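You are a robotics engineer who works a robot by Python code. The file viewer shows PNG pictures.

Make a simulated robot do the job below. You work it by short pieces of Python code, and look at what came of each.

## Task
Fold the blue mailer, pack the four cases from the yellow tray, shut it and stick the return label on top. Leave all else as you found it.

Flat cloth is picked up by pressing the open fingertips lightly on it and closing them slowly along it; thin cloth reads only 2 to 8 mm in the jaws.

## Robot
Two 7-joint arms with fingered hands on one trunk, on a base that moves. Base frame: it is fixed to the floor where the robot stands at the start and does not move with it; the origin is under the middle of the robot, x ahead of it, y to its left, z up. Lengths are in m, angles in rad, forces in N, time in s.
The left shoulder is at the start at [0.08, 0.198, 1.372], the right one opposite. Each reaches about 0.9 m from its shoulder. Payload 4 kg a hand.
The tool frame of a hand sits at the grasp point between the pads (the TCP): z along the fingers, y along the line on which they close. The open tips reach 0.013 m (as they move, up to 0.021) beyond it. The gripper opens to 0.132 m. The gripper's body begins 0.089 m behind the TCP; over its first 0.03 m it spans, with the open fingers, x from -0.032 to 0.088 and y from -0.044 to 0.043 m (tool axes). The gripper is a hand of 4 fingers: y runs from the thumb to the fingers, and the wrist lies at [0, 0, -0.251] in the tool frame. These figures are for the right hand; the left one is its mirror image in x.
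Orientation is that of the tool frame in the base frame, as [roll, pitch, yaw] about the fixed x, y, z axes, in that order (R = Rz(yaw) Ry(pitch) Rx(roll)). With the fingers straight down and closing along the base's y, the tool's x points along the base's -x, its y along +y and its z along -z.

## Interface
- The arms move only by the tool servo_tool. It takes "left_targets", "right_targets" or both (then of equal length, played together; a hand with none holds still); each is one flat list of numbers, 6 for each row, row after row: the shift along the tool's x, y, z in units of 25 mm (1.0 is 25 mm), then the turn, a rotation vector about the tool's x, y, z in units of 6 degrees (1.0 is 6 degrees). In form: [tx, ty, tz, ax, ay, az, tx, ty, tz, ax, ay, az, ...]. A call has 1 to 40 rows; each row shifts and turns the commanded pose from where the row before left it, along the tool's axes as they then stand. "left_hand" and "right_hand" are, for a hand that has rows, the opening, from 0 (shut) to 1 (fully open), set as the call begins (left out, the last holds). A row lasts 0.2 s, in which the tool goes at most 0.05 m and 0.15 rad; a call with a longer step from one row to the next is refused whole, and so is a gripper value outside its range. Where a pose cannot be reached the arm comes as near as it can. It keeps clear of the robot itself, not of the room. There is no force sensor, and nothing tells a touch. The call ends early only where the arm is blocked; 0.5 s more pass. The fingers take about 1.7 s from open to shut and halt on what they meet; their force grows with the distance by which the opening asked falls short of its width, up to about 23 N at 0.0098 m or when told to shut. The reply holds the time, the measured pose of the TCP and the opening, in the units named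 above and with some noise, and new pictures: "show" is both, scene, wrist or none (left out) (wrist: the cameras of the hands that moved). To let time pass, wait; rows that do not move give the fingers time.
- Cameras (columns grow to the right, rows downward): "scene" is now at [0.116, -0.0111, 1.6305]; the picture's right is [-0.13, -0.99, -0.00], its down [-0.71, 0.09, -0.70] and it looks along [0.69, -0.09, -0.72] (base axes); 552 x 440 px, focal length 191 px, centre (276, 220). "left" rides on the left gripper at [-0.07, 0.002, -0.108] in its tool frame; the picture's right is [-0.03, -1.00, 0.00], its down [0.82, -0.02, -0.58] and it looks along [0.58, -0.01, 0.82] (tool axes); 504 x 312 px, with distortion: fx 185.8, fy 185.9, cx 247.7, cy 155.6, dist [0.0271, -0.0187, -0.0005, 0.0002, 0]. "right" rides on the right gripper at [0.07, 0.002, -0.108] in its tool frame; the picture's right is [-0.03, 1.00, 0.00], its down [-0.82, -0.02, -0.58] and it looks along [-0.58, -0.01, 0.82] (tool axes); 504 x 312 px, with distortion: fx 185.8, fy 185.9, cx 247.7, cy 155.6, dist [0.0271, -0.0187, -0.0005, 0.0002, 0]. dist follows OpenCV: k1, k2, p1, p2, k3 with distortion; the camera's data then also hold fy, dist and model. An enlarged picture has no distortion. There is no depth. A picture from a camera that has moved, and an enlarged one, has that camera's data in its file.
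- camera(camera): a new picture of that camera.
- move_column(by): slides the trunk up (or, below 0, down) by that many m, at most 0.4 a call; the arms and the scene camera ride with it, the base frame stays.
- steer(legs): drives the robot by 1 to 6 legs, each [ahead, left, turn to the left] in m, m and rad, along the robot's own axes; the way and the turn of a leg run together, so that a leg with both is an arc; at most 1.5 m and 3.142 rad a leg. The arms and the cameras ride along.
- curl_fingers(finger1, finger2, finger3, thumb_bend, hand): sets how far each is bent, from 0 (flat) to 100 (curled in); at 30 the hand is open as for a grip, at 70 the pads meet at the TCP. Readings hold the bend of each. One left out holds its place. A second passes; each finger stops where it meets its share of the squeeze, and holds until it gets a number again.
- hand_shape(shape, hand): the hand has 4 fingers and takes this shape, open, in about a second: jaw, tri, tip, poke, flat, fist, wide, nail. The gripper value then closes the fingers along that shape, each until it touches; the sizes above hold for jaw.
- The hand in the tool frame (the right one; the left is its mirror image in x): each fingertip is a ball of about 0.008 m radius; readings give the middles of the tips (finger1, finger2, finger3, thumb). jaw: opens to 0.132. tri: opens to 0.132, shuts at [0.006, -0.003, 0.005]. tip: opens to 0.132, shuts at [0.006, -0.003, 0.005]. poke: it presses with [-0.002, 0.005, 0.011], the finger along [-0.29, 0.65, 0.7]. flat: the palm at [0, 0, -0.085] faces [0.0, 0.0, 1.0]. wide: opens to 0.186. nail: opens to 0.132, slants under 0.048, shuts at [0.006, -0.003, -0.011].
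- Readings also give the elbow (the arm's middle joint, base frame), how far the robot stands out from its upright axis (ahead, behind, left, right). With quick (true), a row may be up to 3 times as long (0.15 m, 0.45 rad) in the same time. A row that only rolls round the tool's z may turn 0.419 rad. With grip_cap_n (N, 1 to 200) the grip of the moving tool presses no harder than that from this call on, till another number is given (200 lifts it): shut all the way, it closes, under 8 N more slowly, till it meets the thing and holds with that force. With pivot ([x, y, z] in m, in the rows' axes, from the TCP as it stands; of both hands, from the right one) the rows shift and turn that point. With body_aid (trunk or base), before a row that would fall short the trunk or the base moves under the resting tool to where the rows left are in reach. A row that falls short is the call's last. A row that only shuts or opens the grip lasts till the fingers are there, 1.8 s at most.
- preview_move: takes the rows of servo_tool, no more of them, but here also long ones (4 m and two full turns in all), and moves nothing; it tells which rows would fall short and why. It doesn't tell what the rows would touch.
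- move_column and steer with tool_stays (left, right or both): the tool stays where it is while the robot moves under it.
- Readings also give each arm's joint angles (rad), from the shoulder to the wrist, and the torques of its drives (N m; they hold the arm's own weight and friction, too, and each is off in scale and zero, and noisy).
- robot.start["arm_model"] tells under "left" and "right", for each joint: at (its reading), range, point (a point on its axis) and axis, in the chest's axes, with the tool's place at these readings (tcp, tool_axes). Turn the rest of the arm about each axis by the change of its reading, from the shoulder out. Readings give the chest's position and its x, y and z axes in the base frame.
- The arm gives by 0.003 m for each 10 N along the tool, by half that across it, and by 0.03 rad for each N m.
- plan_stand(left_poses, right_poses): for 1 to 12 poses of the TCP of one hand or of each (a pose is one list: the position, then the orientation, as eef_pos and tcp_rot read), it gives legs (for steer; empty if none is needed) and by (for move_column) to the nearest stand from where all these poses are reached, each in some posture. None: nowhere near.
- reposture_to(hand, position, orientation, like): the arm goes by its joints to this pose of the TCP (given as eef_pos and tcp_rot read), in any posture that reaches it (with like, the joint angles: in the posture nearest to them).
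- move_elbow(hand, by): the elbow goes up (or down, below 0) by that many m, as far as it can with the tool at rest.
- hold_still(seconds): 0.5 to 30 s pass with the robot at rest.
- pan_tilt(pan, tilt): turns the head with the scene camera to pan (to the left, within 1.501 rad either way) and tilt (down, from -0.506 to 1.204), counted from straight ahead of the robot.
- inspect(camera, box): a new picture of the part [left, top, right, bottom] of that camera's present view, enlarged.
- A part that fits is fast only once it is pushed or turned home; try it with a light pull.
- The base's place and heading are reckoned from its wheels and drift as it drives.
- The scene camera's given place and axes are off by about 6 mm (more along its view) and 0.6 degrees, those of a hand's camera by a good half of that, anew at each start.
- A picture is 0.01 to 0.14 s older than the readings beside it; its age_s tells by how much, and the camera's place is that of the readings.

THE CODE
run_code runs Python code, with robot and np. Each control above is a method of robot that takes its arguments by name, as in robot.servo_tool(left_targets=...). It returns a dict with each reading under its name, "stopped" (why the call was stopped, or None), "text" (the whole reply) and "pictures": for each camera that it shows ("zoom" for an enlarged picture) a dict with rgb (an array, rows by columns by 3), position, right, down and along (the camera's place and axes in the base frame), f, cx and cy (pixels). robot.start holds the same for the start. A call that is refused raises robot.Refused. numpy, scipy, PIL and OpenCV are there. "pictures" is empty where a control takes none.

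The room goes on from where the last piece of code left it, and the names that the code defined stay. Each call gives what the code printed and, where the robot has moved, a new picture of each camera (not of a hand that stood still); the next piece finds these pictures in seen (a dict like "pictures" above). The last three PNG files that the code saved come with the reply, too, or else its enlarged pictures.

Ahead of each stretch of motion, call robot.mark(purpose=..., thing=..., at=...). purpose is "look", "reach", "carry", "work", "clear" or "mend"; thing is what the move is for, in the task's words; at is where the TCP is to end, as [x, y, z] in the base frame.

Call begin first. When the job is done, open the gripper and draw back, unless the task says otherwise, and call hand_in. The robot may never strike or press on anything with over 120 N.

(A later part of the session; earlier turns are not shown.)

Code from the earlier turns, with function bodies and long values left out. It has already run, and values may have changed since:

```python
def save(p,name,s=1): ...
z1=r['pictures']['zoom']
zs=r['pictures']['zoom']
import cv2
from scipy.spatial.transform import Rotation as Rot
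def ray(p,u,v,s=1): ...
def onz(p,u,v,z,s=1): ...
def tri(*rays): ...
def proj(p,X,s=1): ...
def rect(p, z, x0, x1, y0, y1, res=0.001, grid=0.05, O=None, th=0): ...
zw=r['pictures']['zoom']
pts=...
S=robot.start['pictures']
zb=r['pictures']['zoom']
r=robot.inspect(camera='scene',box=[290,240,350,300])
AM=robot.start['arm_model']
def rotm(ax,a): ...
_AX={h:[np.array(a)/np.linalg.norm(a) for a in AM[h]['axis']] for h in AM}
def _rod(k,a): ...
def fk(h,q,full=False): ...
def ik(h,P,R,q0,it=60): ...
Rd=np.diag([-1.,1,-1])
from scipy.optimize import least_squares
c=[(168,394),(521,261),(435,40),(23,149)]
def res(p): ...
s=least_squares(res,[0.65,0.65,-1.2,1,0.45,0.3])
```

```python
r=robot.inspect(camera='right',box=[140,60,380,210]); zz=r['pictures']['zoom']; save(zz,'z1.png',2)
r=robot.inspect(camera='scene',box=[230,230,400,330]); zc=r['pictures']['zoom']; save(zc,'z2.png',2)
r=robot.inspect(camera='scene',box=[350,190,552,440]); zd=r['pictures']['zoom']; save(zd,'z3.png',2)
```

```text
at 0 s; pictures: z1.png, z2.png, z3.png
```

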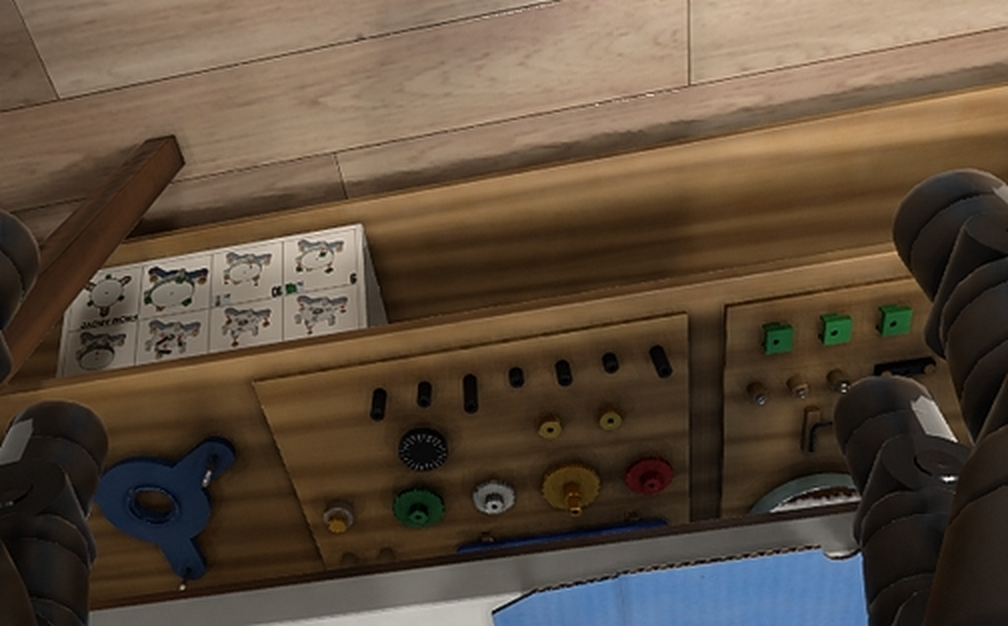

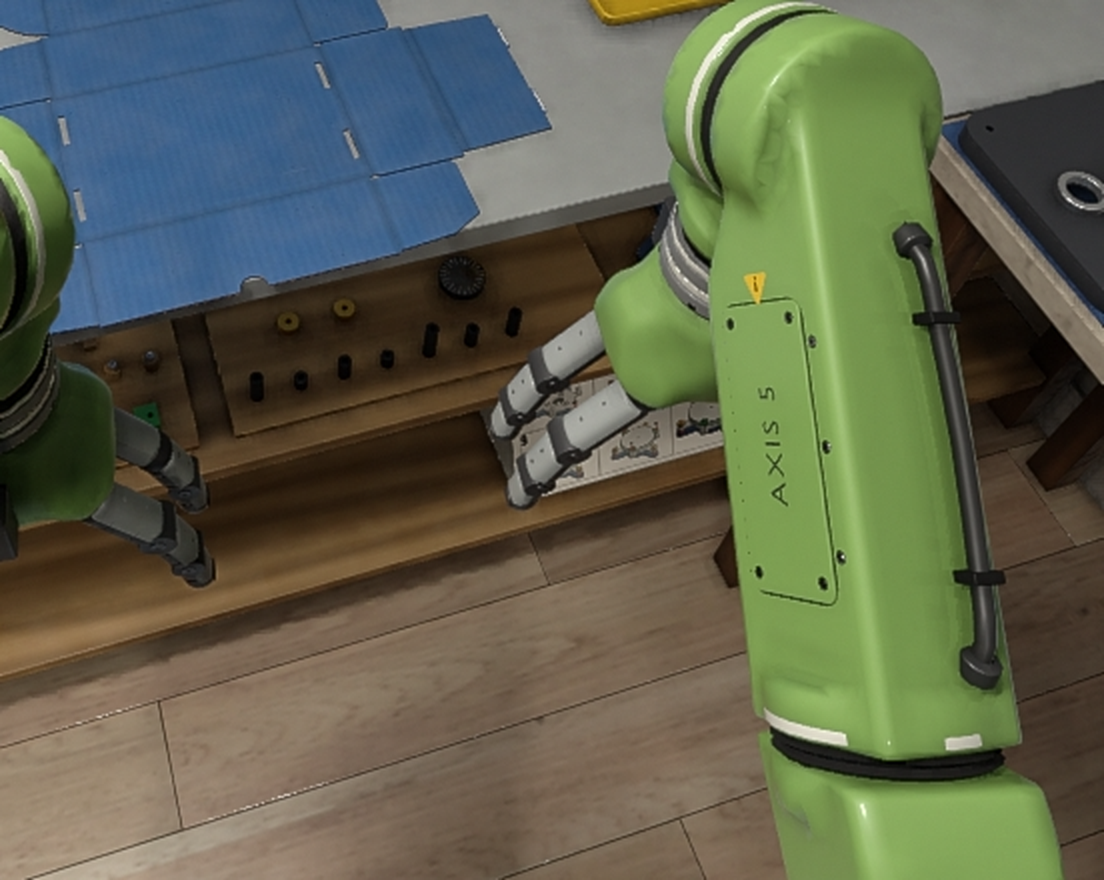

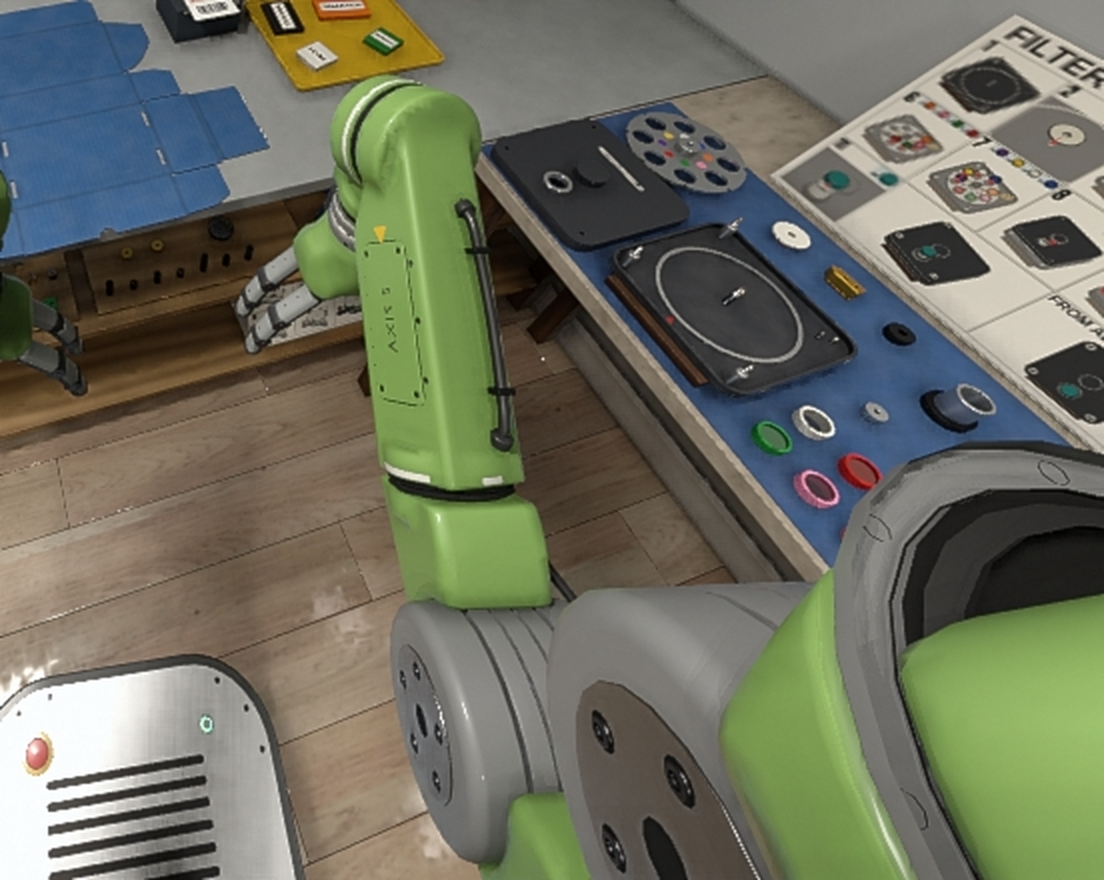

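```python
th0=0.153;n0=np.array([np.cos(th0),np.sin(th0),0]);t0=np.array([-np.sin(th0),np.cos(th0),0])
def nt(X): return np.array([X@n0,X@t0,X[2]])
print('board corner',nt(tri(ray(zc,236,437,2),ray(zz,689,313,2))[0]))
print('dial',nt(tri(ray(zc,461,274,2),ray(zz,422,451,2))[0]))
def line2(p1,a,p2,b):
    o1,d1=ray(p1,*a,2);o2,d2=ray(p2,*b,2)
    o1,d1,o2,d2=[nt(v)[[0,2]] for v in (o1,d1,o2,d2)]
    s=np.linalg.solve(np.c_[d1,-d2],o2-o1);return o1+s[0]*d1
print('upper shelf',line2(zc,(300,447),zz,(500,320)))
print('lower shelf',line2(zc,(300,585),zz,(500,178)))
print('table edge',line2(zc,(560,207),zz,(300,622)))
print('leg',nt(onz(zz,178,137,0,2)))
print('side table',nt(onz(zd,480,160,0.86,2)),nt(onz(zd,825,565,0.86,2)))
```

```text
board corner [ 0.673  -0.1258  0.5108]
dial [ 0.7896 -0.4019  0.5096]
upper shelf [0.6606 0.4862]
lower shelf [0.1532 1.5208]
table edge [0.6127 0.8646]
leg [ 0.5532 -0.7308  0.    ]
side table [ 0.5835 -0.6991  0.86  ] [ 0.0582 -0.7046  0.86  ]
at 0 s; pictures: none, as the robot has not moved
```

```python
tgt=0.26*n0-0.18*t0; x0,y0,h0=robot.start['robot x, y, heading']
d=tgt[:2]-np.array([x0,y0]); d=np.array([[np.cos(h0),np.sin(h0)],[-np.sin(h0),np.cos(h0)]])@d
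a=th0-h0; V=np.array([[np.sin(a)/a,-(1-np.cos(a))/a],[(1-np.cos(a))/a,np.sin(a)/a]])
leg=list(np.linalg.solve(V,d))+[a]; print(leg)
robot.mark(purpose='reach',thing='blue mailer',at=[0.645,0.0,1.03])
r=robot.steer(legs=[[float(v) for v in leg]]); print(r['text'])
r=robot.pan_tilt(pan=0.0,tilt=1.05); ST=r; print(r['text'])
```

```text
[np.float64(0.270679883284302), np.float64(-0.16331887292948352), 0.157]
time: 2.7
left_eef_pos: [0.6568, -0.0014, 1.0309]
left_tcp_rot: [3.14, -0.005, -2.985]
left_grip_width: 0.1319
left_shape: jaw
left_bend: [30.0, 30.0, 30.0, 30.0]
left_fingertips: [[-0.0183, 0.0745, 0.0053], [0.018, 0.0735, 0.0053], [0.0183, -0.0739, 0.0046], [-0.0182, -0.0746, 0.0052]]
left_joint angles: [-0.368, -0.784, 1.663, 1.178, 1.857, 2.85, -2.489]
left_joint torques: [-0.87, 4.76, 11.94, 6.67, 0.01, 0.05, 0.16]
left_elbow: [0.3743, 0.0575, 1.1733]
right_eef_pos: [0.723, -0.3062, 1.0314]
right_tcp_rot: [-3.14, -0.004, -2.986]
right_grip_width: 0.1319
right_shape: jaw
right_bend: [30.0, 30.0, 30.0, 30.0]
right_fingertips: [[0.0188, 0.0739, 0.005], [-0.0175, 0.0731, 0.0046], [-0.0184, -0.0743, 0.0052], [0.0182, -0.0745, 0.0043]]
right_joint angles: [0.101, -0.792, 1.662, 1.189, 1.854, 2.854, 0.182]
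right_joint torques: [-0.33, 6.47, 9.38, 6.36, 0.01, 0.12, -0.12]
right_elbow: [0.4348, -0.3226, 1.1707]
trunk travel left (down, up): [-0.781, 0.059]
robot x, y, heading: [0.2944, -0.1447, 0.157]
stands out: [0.476, 0.275, 0.311, 0.313]
chest position: [0.2967, -0.1416, 1.3723]
chest axes: [[0.988, 0.1547, -0.0023], [-0.1547, 0.988, 0.0008], [0.0024, -0.0004, 1.0]]
head pan, tilt: [-0.127, 0.798]
time: 3.9
left_eef_pos: [0.6566, -0.0004, 1.0328]
left_tcp_rot: [-3.142, -0.003, -2.985]
left_grip_width: 0.1319
left_shape: jaw
left_bend: [30.0, 30.0, 30.0, 30.0]
left_fingertips: [[-0.0183, 0.0745, 0.0053], [0.018, 0.0735, 0.0053], [0.0183, -0.0739, 0.0046], [-0.0182, -0.0746, 0.0052]]
left_joint angles: [-0.367, -0.782, 1.662, 1.178, 1.857, 2.85, -2.489]
left_joint torques: [-0.44, 5.65, 11.52, 6.18, 0.08, 0.0, 0.13]
left_elbow: [0.374, 0.0582, 1.1722]
right_eef_pos: [0.7219, -0.3064, 1.0322]
right_tcp_rot: [-3.14, -0.002, -2.986]
right_grip_width: 0.1319
right_shape: jaw
right_bend: [30.0, 30.0, 30.0, 30.0]
right_fingertips: [[0.0188, 0.0739, 0.005], [-0.0175, 0.0731, 0.0046], [-0.0184, -0.0743, 0.0052], [0.0182, -0.0745, 0.0043]]
right_joint angles: [0.101, -0.792, 1.662, 1.189, 1.854, 2.854, 0.182]
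right_joint torques: [-0.15, 6.96, 9.22, 5.55, -0.04, 0.1, -0.15]
right_elbow: [0.4375, -0.3212, 1.1728]
trunk travel left (down, up): [-0.781, 0.059]
robot x, y, heading: [0.2943, -0.1447, 0.157]
stands out: [0.475, 0.275, 0.312, 0.313]
chest position: [0.2962, -0.1422, 1.372]
chest axes: [[0.988, 0.1547, -0.0011], [-0.1547, 0.988, 0.0002], [0.0011, -0.0001, 1.0]]
head pan, tilt: [-0.002, 1.051]
at 4 s; pictures: scene, right, left
```

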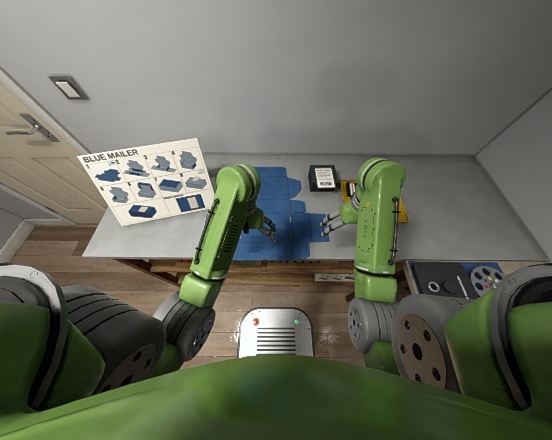

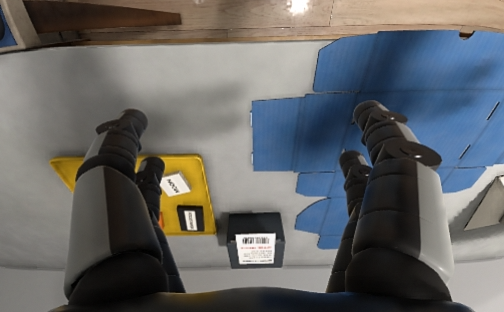

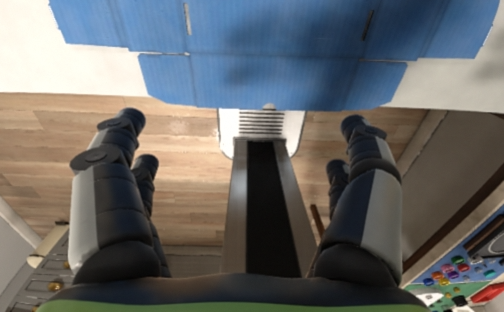

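```python
def zoom(cam,box,name=None,s=2):
    p=robot.inspect(camera=cam,box=[int(v) for v in box])['pictures']['zoom']
    if name: save(p,name,s)
    return p
a1=zoom('left',[30,0,260,130],'z1.png');a2=zoom('right',[235,20,385,210],'z2.png');a3=zoom('scene',[230,160,350,270],'z3.png')
a4=zoom('left',[250,0,490,130])
```

```text
at 4 s; pictures: z1.png, z2.png, z3.png
```

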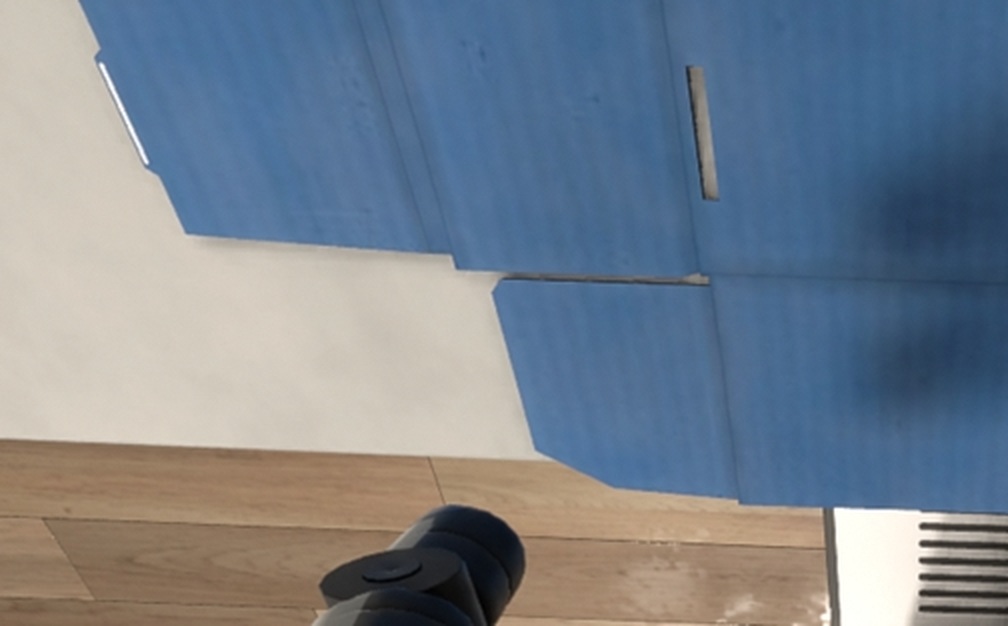

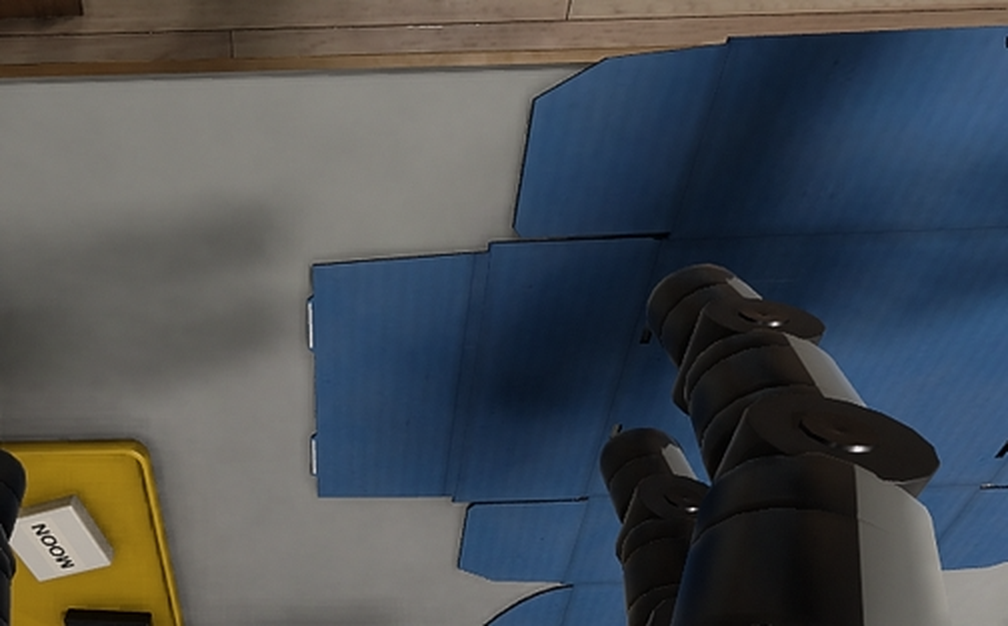

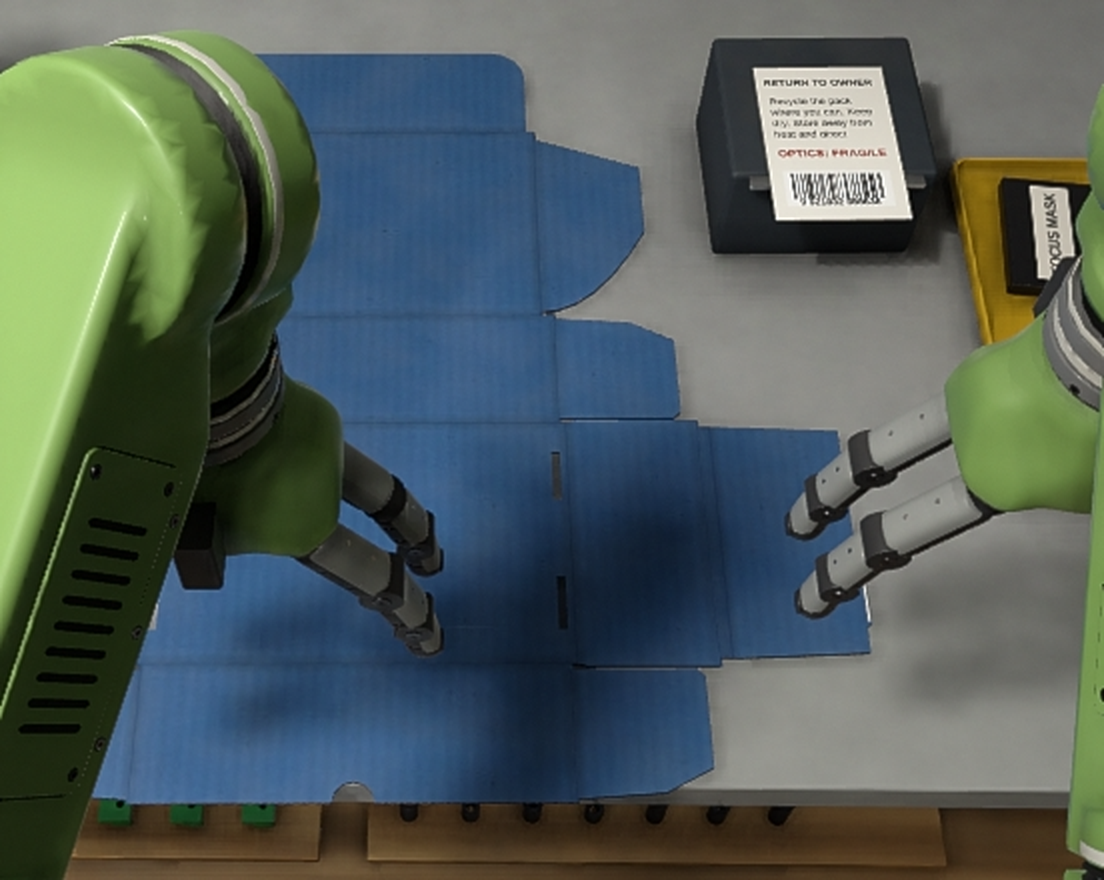

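```python
WO=np.array([0.2944,-0.1447,0.]);WH=0.157;RW=rotm([0,0,1],WH)
def toW(X): return (np.array(X)-WO)@RW
def toB(X): return np.array(X)@RW.T+WO
def camW(p):
    q=dict(p);q['position']=toW(p['position'])
    for k in('right','down','along'): q[k]=np.array(p[k])@RW
    return q
def zoom(cam,box,name=None,s=2):
    p=camW(robot.inspect(camera=cam,box=[int(v) for v in box])['pictures']['zoom'])
    if name: save(p,name,s)
    return p
a1,a2,a3,a4=[camW(p) for p in (a1,a2,a3,a4)]
save(a4,'z1.png',2)
save(rect(a1,0.866,0.3,0.5,0.0,0.4,0.0004,0.02),'z2.png')
save(rect(a2,0.866,0.3,0.75,-0.3,0.15,0.0005,0.05),'z3.png')
for k,(a,b) in {'inRn':((314,266),(870,653)),'inRf':((319,496),(837,431)),'swRn':((490,244),(721,666)),'earF':((534,99),(713,769)),'fwR':((728,40),(578,801)),'earB':((459,567),(674,338))}.items():
    print(k,tri(ray(a2,*a,2),ray(a3,*b,2)))
```

```text
inRn (array([ 0.4178, -0.2209,  0.8761]), [0.0012, 0.0012])
inRf (array([ 0.5497, -0.2204,  0.8772]), [0.0015, 0.0015])
swRn (array([ 0.4127, -0.144 ,  0.8702]), [0.0007, 0.0007])
earF (array([ 0.3577, -0.1349,  0.868 ]), [0.0009, 0.0009])
fwR (array([ 0.3411, -0.0662,  0.8671]), [0.0003, 0.0003])
earB (array([ 0.6164, -0.1341,  0.8711]), [0.0029, 0.0029])
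at 4 s; pictures: z1.png, z2.png, z3.png
```

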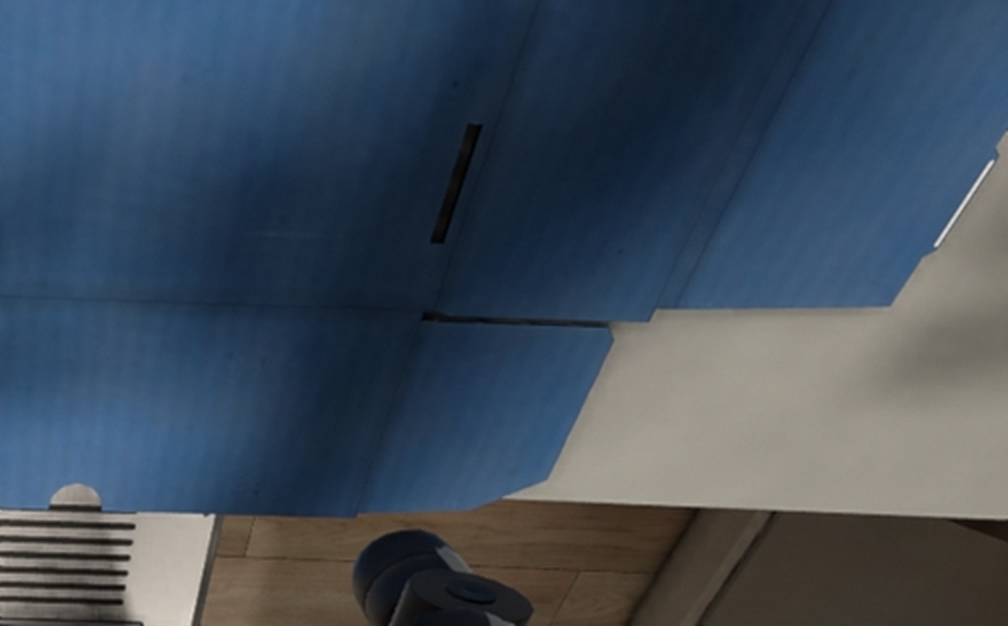

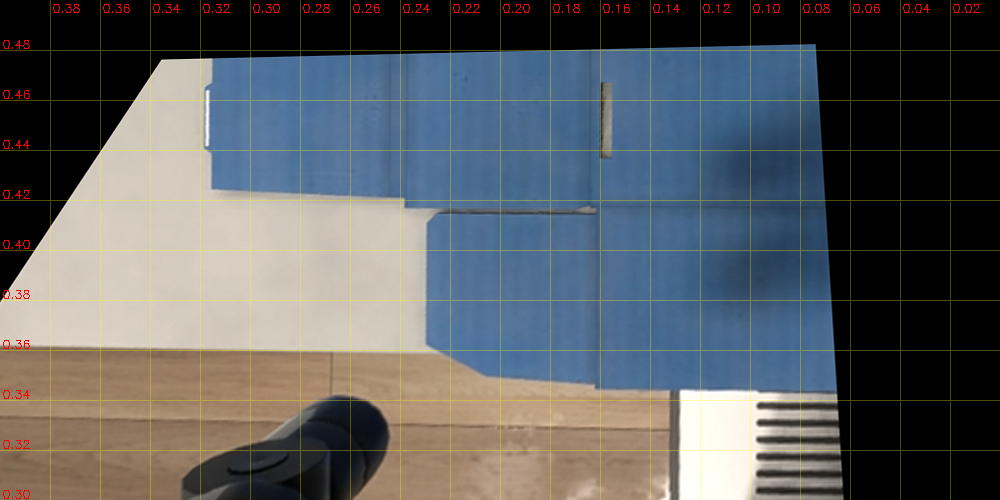

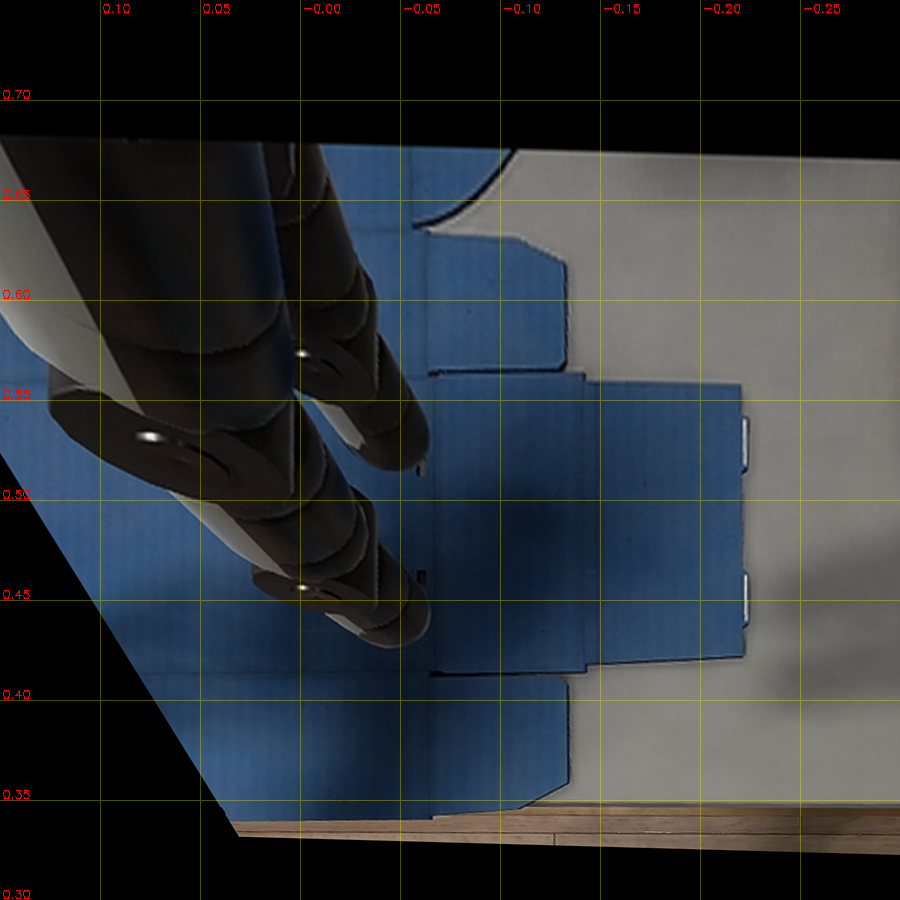

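```python
for k,(a,b,c) in {'inRn':((314,266),(891,305),(870,653)),'swRn':((490,244),(650,322),(721,666)),'earF':((534,99),(546,481),(713,769)),'earF2':((606,59),(470,510),(668,793)),'fwR':((728,40),(357,517),(578,801)),'corner':((668,236),(423,317),(574,667))}.items():
    print(k,tri(ray(a2,*a,2),ray(a4,*b,2)),tri(ray(a3,*c,2),ray(a4,*b,2)))
b1=zoom('right',[240,90,300,180],'z1.png');b2=zoom('left',[400,0,480,70],'z2.png');b3=zoom('right',[285,160,345,255],'z3.png')
```

```text
inRn (array([ 0.4222, -0.22  ,  0.8631]), [0.0012, 0.0012]) (array([ 0.422 , -0.225 ,  0.8594]), [0.0018, 0.0018])
swRn (array([ 0.4149, -0.1412,  0.8626]), [0.0009, 0.0009]) (array([ 0.4148, -0.1449,  0.8596]), [0.0019, 0.0019])
earF (array([ 0.3585, -0.132 ,  0.8614]), [0.0008, 0.0008]) (array([ 0.3582, -0.1351,  0.8597]), [0.0021, 0.0021])
earF2 (array([ 0.3459, -0.107 ,  0.8615]), [0.0006, 0.0006]) (array([ 0.3457, -0.1108,  0.8592]), [0.0025, 0.0025])
fwR (array([ 0.3415, -0.0627,  0.8615]), [0.0001, 0.0001]) (array([ 0.3418, -0.0652,  0.8603]), [0.002, 0.002])
corner (array([ 0.4141, -0.0625,  0.8622]), [0.0005, 0.0005]) (array([ 0.4146, -0.0665,  0.8587]), [0.0025, 0.0025])
at 4 s; pictures: z1.png, z2.png, z3.png
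```

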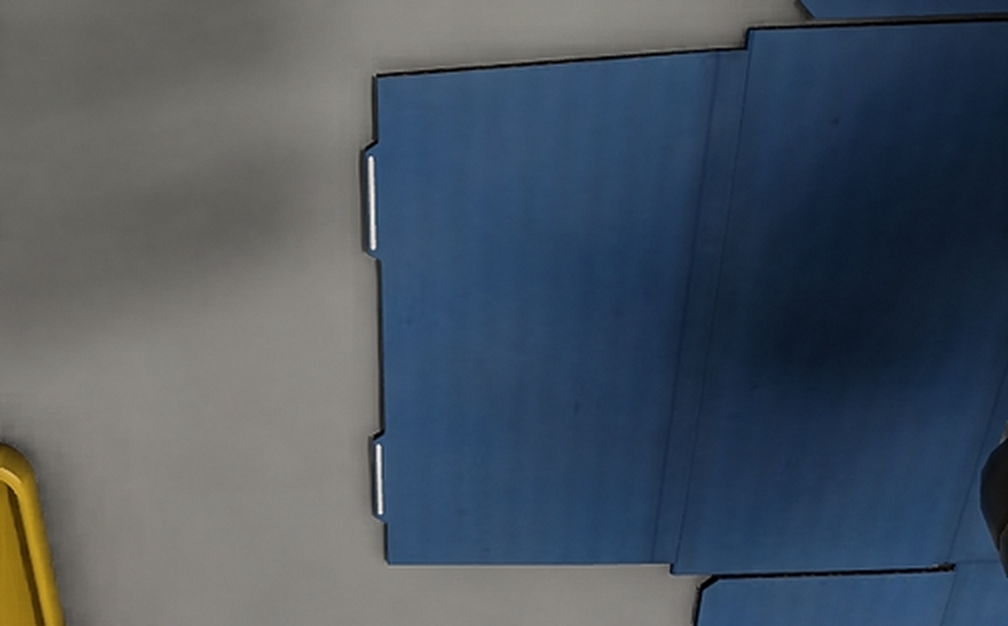

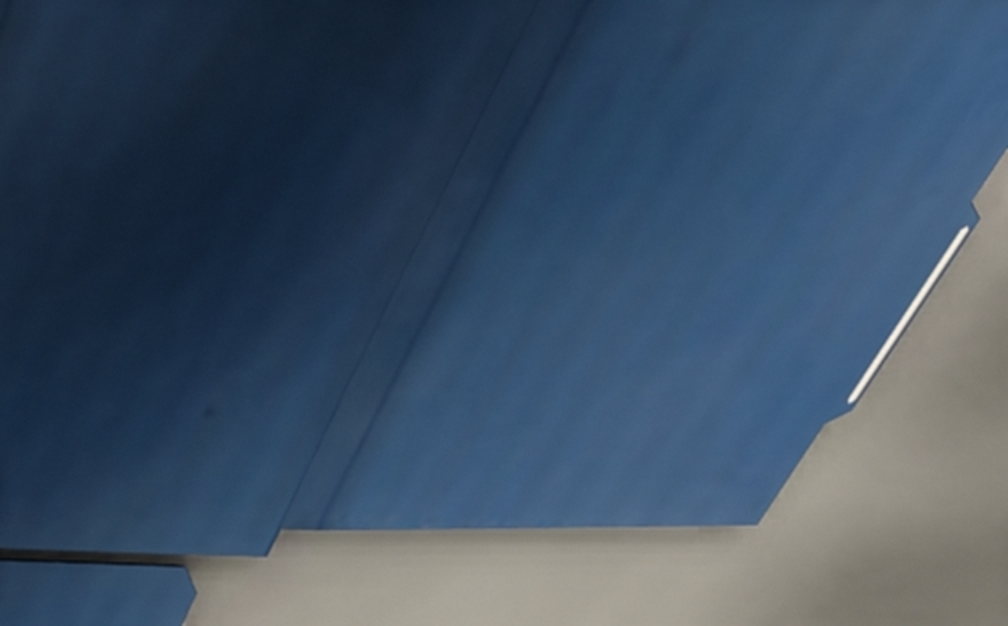

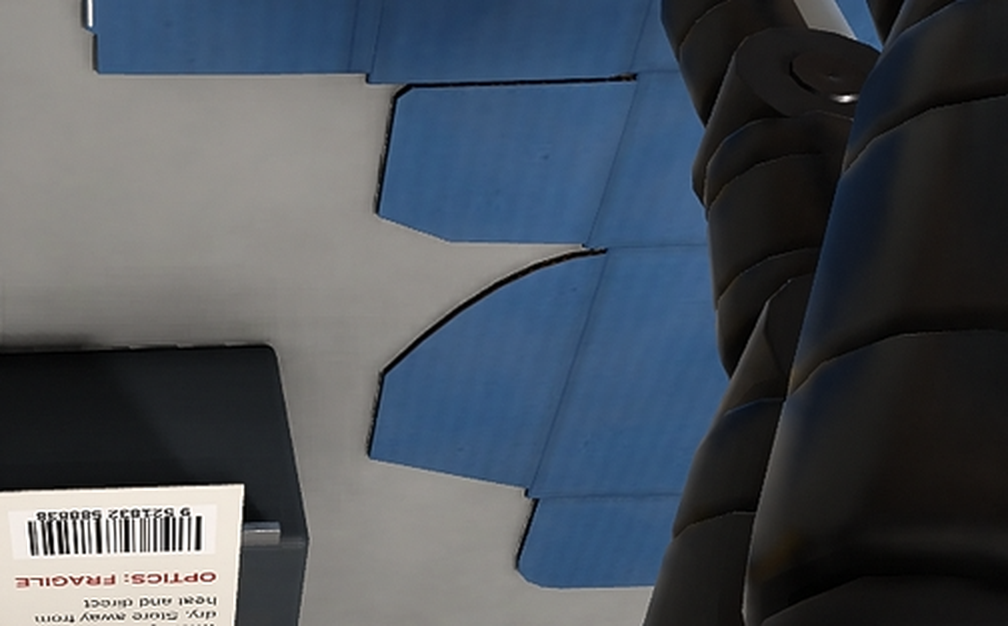

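```python
ZT=0.860
def unit(v): v=np.array(v,float); return v/np.linalg.norm(v)
def frame(z,y):
    z=unit(z);y=np.array(y,float);y=unit(y-z*(y@z));return np.c_[np.cross(y,z),y,z]
def meas(h,r=None):
    r=r or ST
    return toW(r[h+'_eef_pos']),RW.T@Rot.from_euler('xyz',r[h+'_tcp_rot']).as_matrix()
CMD={h:meas(h) for h in('left','right')}
def seg(a,b,n):
    w=Rot.from_matrix(a[1].T@b[1]).as_rotvec()
    return [(a[0]+(b[0]-a[0])*k/n,a[1]@Rot.from_rotvec(w*k/n).as_matrix()) for k in range(1,n+1)]
def nsteps(a,b,step,astep):
    return max(1,int(np.ceil(max(np.linalg.norm(b[0]-a[0])/step,Rot.from_matrix(a[1].T@b[1]).magnitude()/astep)-1e-9)))
def plan(L=None,R=None,step=0.03,astep=0.13):
    W={h:[(np.array(w[0],float),w[1]) for w in v] for h,v in(('left',L),('right',R)) if v}
    n=max(len(v) for v in W.values());out={h:[] for h in W};cur={h:CMD[h] for h in W}
    for i in range(n):
        st=step[i] if isinstance(step,(list,tuple)) else step
        t={h:W[h][min(i,len(W[h])-1)] for h in W}
        m=max(nsteps(cur[h],t[h],st,astep) for h in W)
        for h in W: out[h]+=seg(cur[h],t[h],m);cur[h]=t[h]
    return out
def rows(start,ps):
    o=[];c=start
    for p in ps:
        o+=list(c[1].T@(p[0]-c[0])/0.025)+list(Rot.from_matrix(c[1].T@p[1]).as_rotvec()/np.radians(6));c=p
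    return [float(v) for v in o]
def preview(P):
    n=len(next(iter(P.values())));k=int(np.ceil(n/40));idx=list(range(k-1,n,k))
    if idx[-1]!=n-1: idx.append(n-1)
    r=robot.preview_move(**{h+'_targets':rows(CMD[h],[v[i] for i in idx[-40:]]) for h,v in P.items()});print(n,'rows:',r['text'][:900])
def status(hs=('left','right')):
    for h in hs:
        p,R=meas(h);print(h,'pos',p,'err mm',np.round((p-CMD[h][0])*1000,1),'rot err deg',np.round(np.degrees(Rot.from_matrix(R@CMD[h][1].T).as_rotvec()),1),'w',ST[h+'_grip_width'],'q',ST[h+'_joint angles'],'tau',ST[h+'_joint torques'])
def go(P,lh=None,rh=None,quiet=False,**kw):
    global ST
    n=len(next(iter(P.values())));k=int(np.ceil(n/40));sz=int(np.ceil(n/k))
    for i in range(0,n,sz):
        a={h+'_targets':rows(CMD[h],v[i:i+sz]) for h,v in P.items()}
        if lh is not None and i==0:a['left_hand']=float(lh)
        if rh is not None and i==0:a['right_hand']=float(rh)
        ST=robot.servo_tool(**a,**kw)
        for h,v in P.items(): CMD[h]=v[i:i+sz][-1]
        if ST['stopped']:
            print('STOPPED',ST['stopped']);status();return False
    if not quiet: status(list(P))
    return True
def mark(purpose,thing,p): robot.mark(purpose=purpose,thing=thing,at=[round(float(v),3) for v in toB(p)])
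def tips(h):
    p,R=meas(h);return np.array(ST[h+'_fingertips'])@R.T+p
# finger joints from the right camera (near finger's discs)
p,R=meas('right')
for nm,uv in(('dip',(768,320)),('pip',(838,432))):
    o,d=ray(a2,*uv,2);o=R.T@(o-p);d=R.T@d
    for xx in(0.027,0.030): print(nm,o+d*(xx-o[0])/d[0])
print('dip',R.T@(tri(ray(a2,768,320,2),ray(a3,838,598,2))[0]-p),'pip',R.T@(tri(ray(a2,838,432,2),ray(a3,893,562,2))[0]-p))
print(CMD)
```

```text
dip [ 0.027   0.0749 -0.0171]
dip [ 0.03    0.0697 -0.0236]
pip [ 0.027   0.0638 -0.0482]
pip [ 0.03    0.0594 -0.0525]
dip [ 0.0317  0.0694 -0.0232] pip [ 0.0332  0.0557 -0.0558]
{'left': (array([0.3803, 0.0859, 1.0328]), array([[-1.    ,  0.0004, -0.003 ],
       [ 0.0004,  1.    ,  0.0004],
       [ 0.003 ,  0.0004, -1.    ]])), 'right': (array([ 0.397 , -0.2266,  1.0322]), array([[-1.    ,  0.0014, -0.002 ],
       [ 0.0014,  1.    , -0.0016],
       [ 0.002 , -0.0016, -1.    ]]))}
at 4 s; pictures: none, as the robot has not moved
```

```python
def ori(yaw=0,fwd=0,left=0):
    # start orientation turned by yaw about vertical; then fingers tilted toward +x by fwd, toward +y by left (degrees)
    return rotm([1,0,0],np.radians(left))@rotm([0,1,0],-np.radians(fwd))@rotm([0,0,1],np.radians(yaw))@Rd
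RL=ori(180,40);print(RL)
pL=np.array([0.495,0.05,0.862+0.008+0.018*np.sin(np.radians(40))+0.005*np.cos(np.radians(40))]);print(pL)
P=plan(L=[([0.42,0.075,1.01],ori(90,18)),(pL+[0,0,0.012],RL)],astep=0.145)
preview(P)
P2=plan(L=[([0.42,0.075,1.01],ori(90,18)),(pL+[0,0,0.012],RL),(pL+[-0.09,0,0],RL)],astep=0.145);preview(P2)
P3=plan(R=[([0.62,-0.15,0.90],ori(0,0,25))]);preview(P3)
```

```text
[[ 0.766  -0.      0.6428]
 [-0.     -1.      0.    ]
 [ 0.6428 -0.     -0.766 ]]
[0.495  0.05   0.8854]
24 rows: every row is in reach
left fingertips at the last pose, as now bent (base frame): [[0.776, -0.093, 0.882], [0.803, -0.089, 0.905], [0.78, 0.057, 0.905], [0.753, 0.053, 0.882]]
28 rows: every row is in reach
left fingertips at the last pose, as now bent (base frame): [[0.687, -0.107, 0.87], [0.714, -0.103, 0.893], [0.691, 0.043, 0.893], [0.664, 0.039, 0.87]]
10 rows: every row is in reach
right fingertips at the last pose, as now bent (base frame): [[0.901, -0.13, 0.928], [0.937, -0.125, 0.928], [0.958, -0.257, 0.865], [0.922, -0.263, 0.865]]
at 4 s; pictures: scene
```

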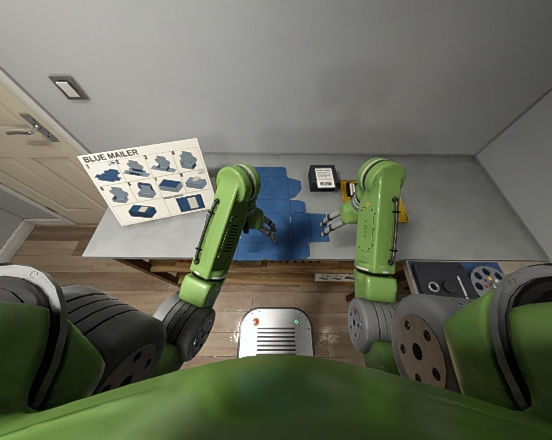

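```python
mark('reach','blue mailer',pL)
P=plan(L=[([0.42,0.075,1.01],ori(90,18)),(pL+[0,0,0.018],RL),(pL+[0,0,0.004],RL)],astep=0.145,step=[0.03,0.03,0.007])
go(P); tau0=np.array(ST['left_joint torques']); print(tips('left'))
go(plan(L=[(pL+[0,0,-0.003],RL)],step=0.003)); print(tips('left'),ST['left_fingertips'],ST['chest position'])
def force(h,t0,r=None):
    r=r or ST;q=r[h+'_joint angles'];p,R,pts,axs=fk(h,q,True)
    J=np.cross(axs,p-pts);w=np.array([1,1,1,1,6,6,6.])
    return -np.linalg.lstsq(J*w[:,None],(np.array(r[h+'_joint torques'])-t0)*w,rcond=None)[0]
print('F',force('left',tau0))
```

```text
left pos [0.4939 0.0495 0.8903] err mm [-1.1 -0.5  0.9] rot err deg [ 0.2 -0.1 -0.2] w 0.1319 q [-0.541, -0.257, 0.234, 1.862, 2.36, 1.468, 1.698] tau [-0.92, 5.62, 7.92, 7.14, -0.32, -0.54, 0.08]
[[ 0.4831 -0.0249  0.8743]
 [ 0.5109 -0.0241  0.8976]
 [ 0.5111  0.1233  0.8988]
 [ 0.4835  0.1242  0.8748]]
left pos [0.4951 0.0487 0.8855] err mm [ 0.1 -1.3  3.1] rot err deg [-0.1 -0.2 -0.3] w 0.1319 q [-0.539, -0.253, 0.225, 1.854, 2.368, 1.443, 1.712] tau [-0.58, 4.45, 5.23, 4.4, 0.31, -0.09, 0.08]
[[ 0.4842 -0.0258  0.8697]
 [ 0.5119 -0.0249  0.8931]
 [ 0.5124  0.1225  0.8937]
 [ 0.4848  0.124   0.8703]] [[-0.0183, 0.0745, 0.0053], [0.018, 0.0735, 0.0053], [0.0183, -0.0739, 0.0046], [-0.0179, -0.0753, 0.0046]] [0.2936, -0.1411, 1.3676]
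F [-3.937   1.6823  8.0983]
at 11 s; pictures: scene, left
```

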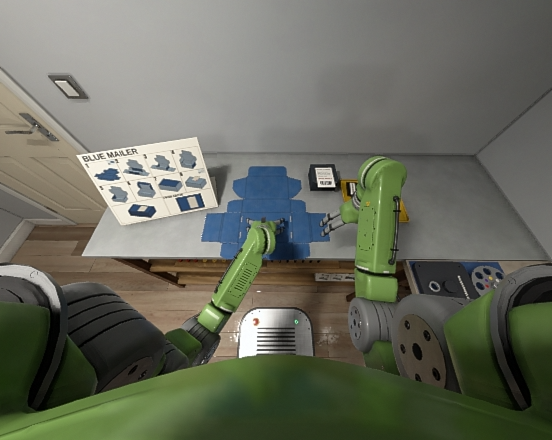

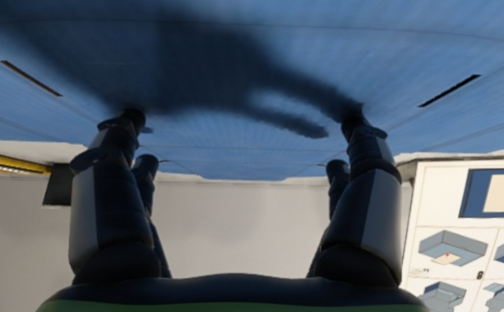

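```python
s0=zoom('scene',[195,160,345,270])
save(rect(s0,0.862,0.32,0.88,-0.32,0.36,0.0006,0.05),'z1.png')
pL2=pL+[-0.09,0,-0.002]
mark('carry','blue mailer',pL2)
go(plan(L=[(pL+[-0.01,0,-0.002],RL),(pL2,RL)],step=[0.005,0.012])); print('F',force('left',tau0))
s1=zoom('scene',[190,170,350,300],'z2.png')
```

```text
left pos [0.4066 0.0493 0.8851] err mm [ 1.6 -0.7  1.7] rot err deg [ 0.  -0.3 -0.2] w 0.1315 q [-0.744, -0.476, 0.22, 2.044, 2.229, 1.501, 1.899] tau [-0.61, -0.34, 4.03, 5.2, 0.44, 0.28, 0.06]
F [ 1.2118 -0.8339  6.2712]
at 13 s; pictures: scene, left, z1.png, z2.png
```

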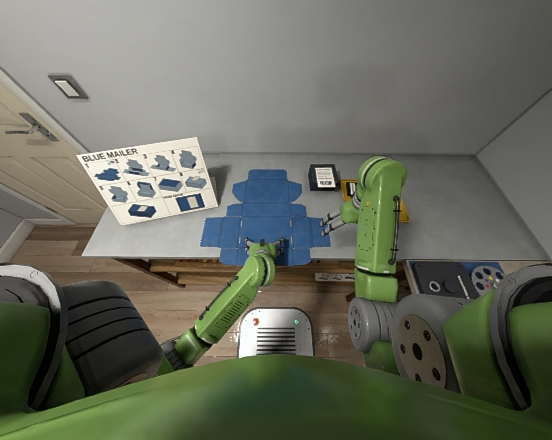

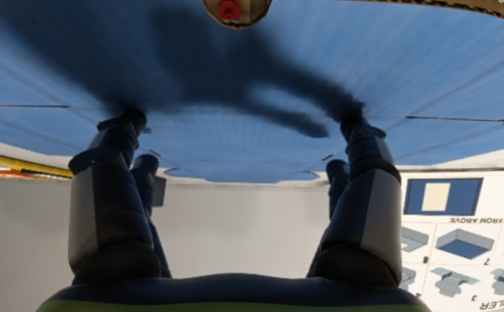

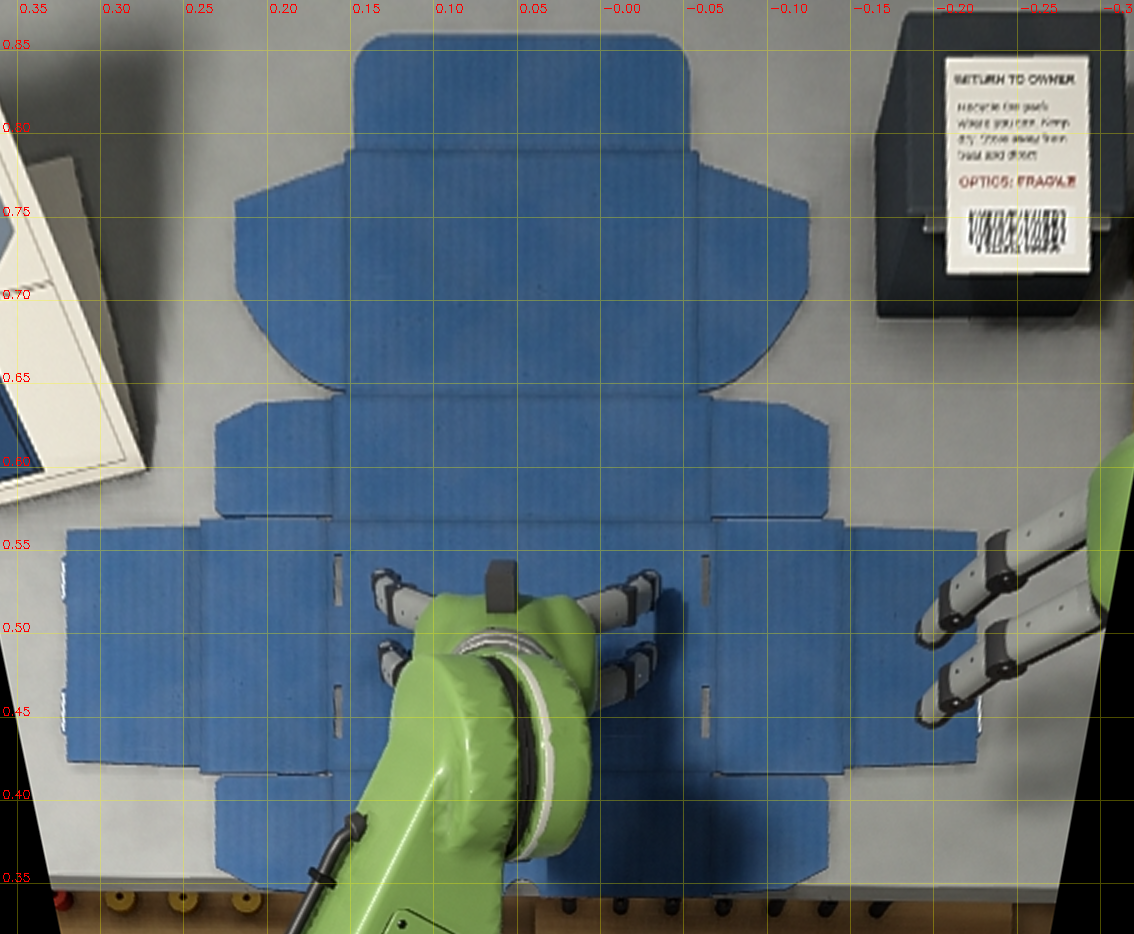

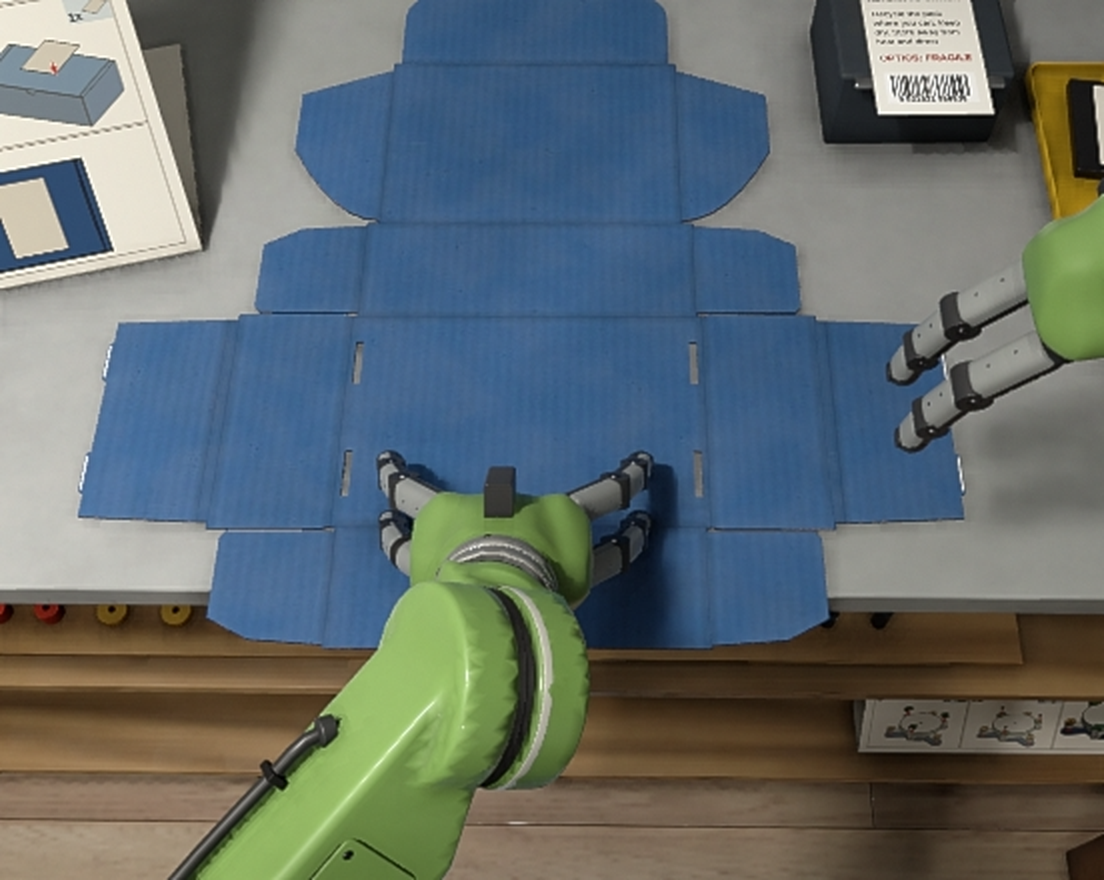

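```python
mark('reach','blue mailer lid',[0.63,-0.14,0.90])
ST=robot.hand_shape(shape='nail',hand='right'); print(ST['right_fingertips'],ST['right_bend'],ST['right_grip_width'])
pR,RR=CMD['right']
# on the way toward the lid flap, close to the slanting opening
go(plan(R=[([0.50,-0.20,0.97],ori(-15,8,10))],step=0.02),rh=0.34)
print(ST['right_fingertips'],ST['right_bend'],ST['right_grip_width'])
c1=zoom('right',[150,60,350,220],'z1.png');c2=zoom('scene',[300,180,370,236],'z2.png')
```

```text
[[0.0188, 0.0739, 0.005], [-0.0175, 0.0731, 0.0046], [-0.0184, -0.0743, 0.0052], [0.0182, -0.0745, 0.0043]] [30.0, 30.0, 30.0, 30.0] 0.1319
right pos [ 0.5005 -0.2003  0.9698] err mm [ 0.5 -0.3 -0.2] rot err deg [-0.  -0.1  0.3] w 0.0476 q [0.126, -0.293, 1.091, 1.218, 2.417, 2.421, 0.862] tau [-0.23, 12.52, 9.14, 6.44, 0.18, 0.05, -0.04]
[[0.0182, 0.0302, -0.0103], [-0.0179, 0.0298, -0.0109], [-0.0177, -0.0304, -0.0109], [0.0177, -0.0329, -0.0095]] [61.0, 61.0, 61.0, 42.0] 0.0476
at 16 s; pictures: scene, right, z1.png, z2.png
```

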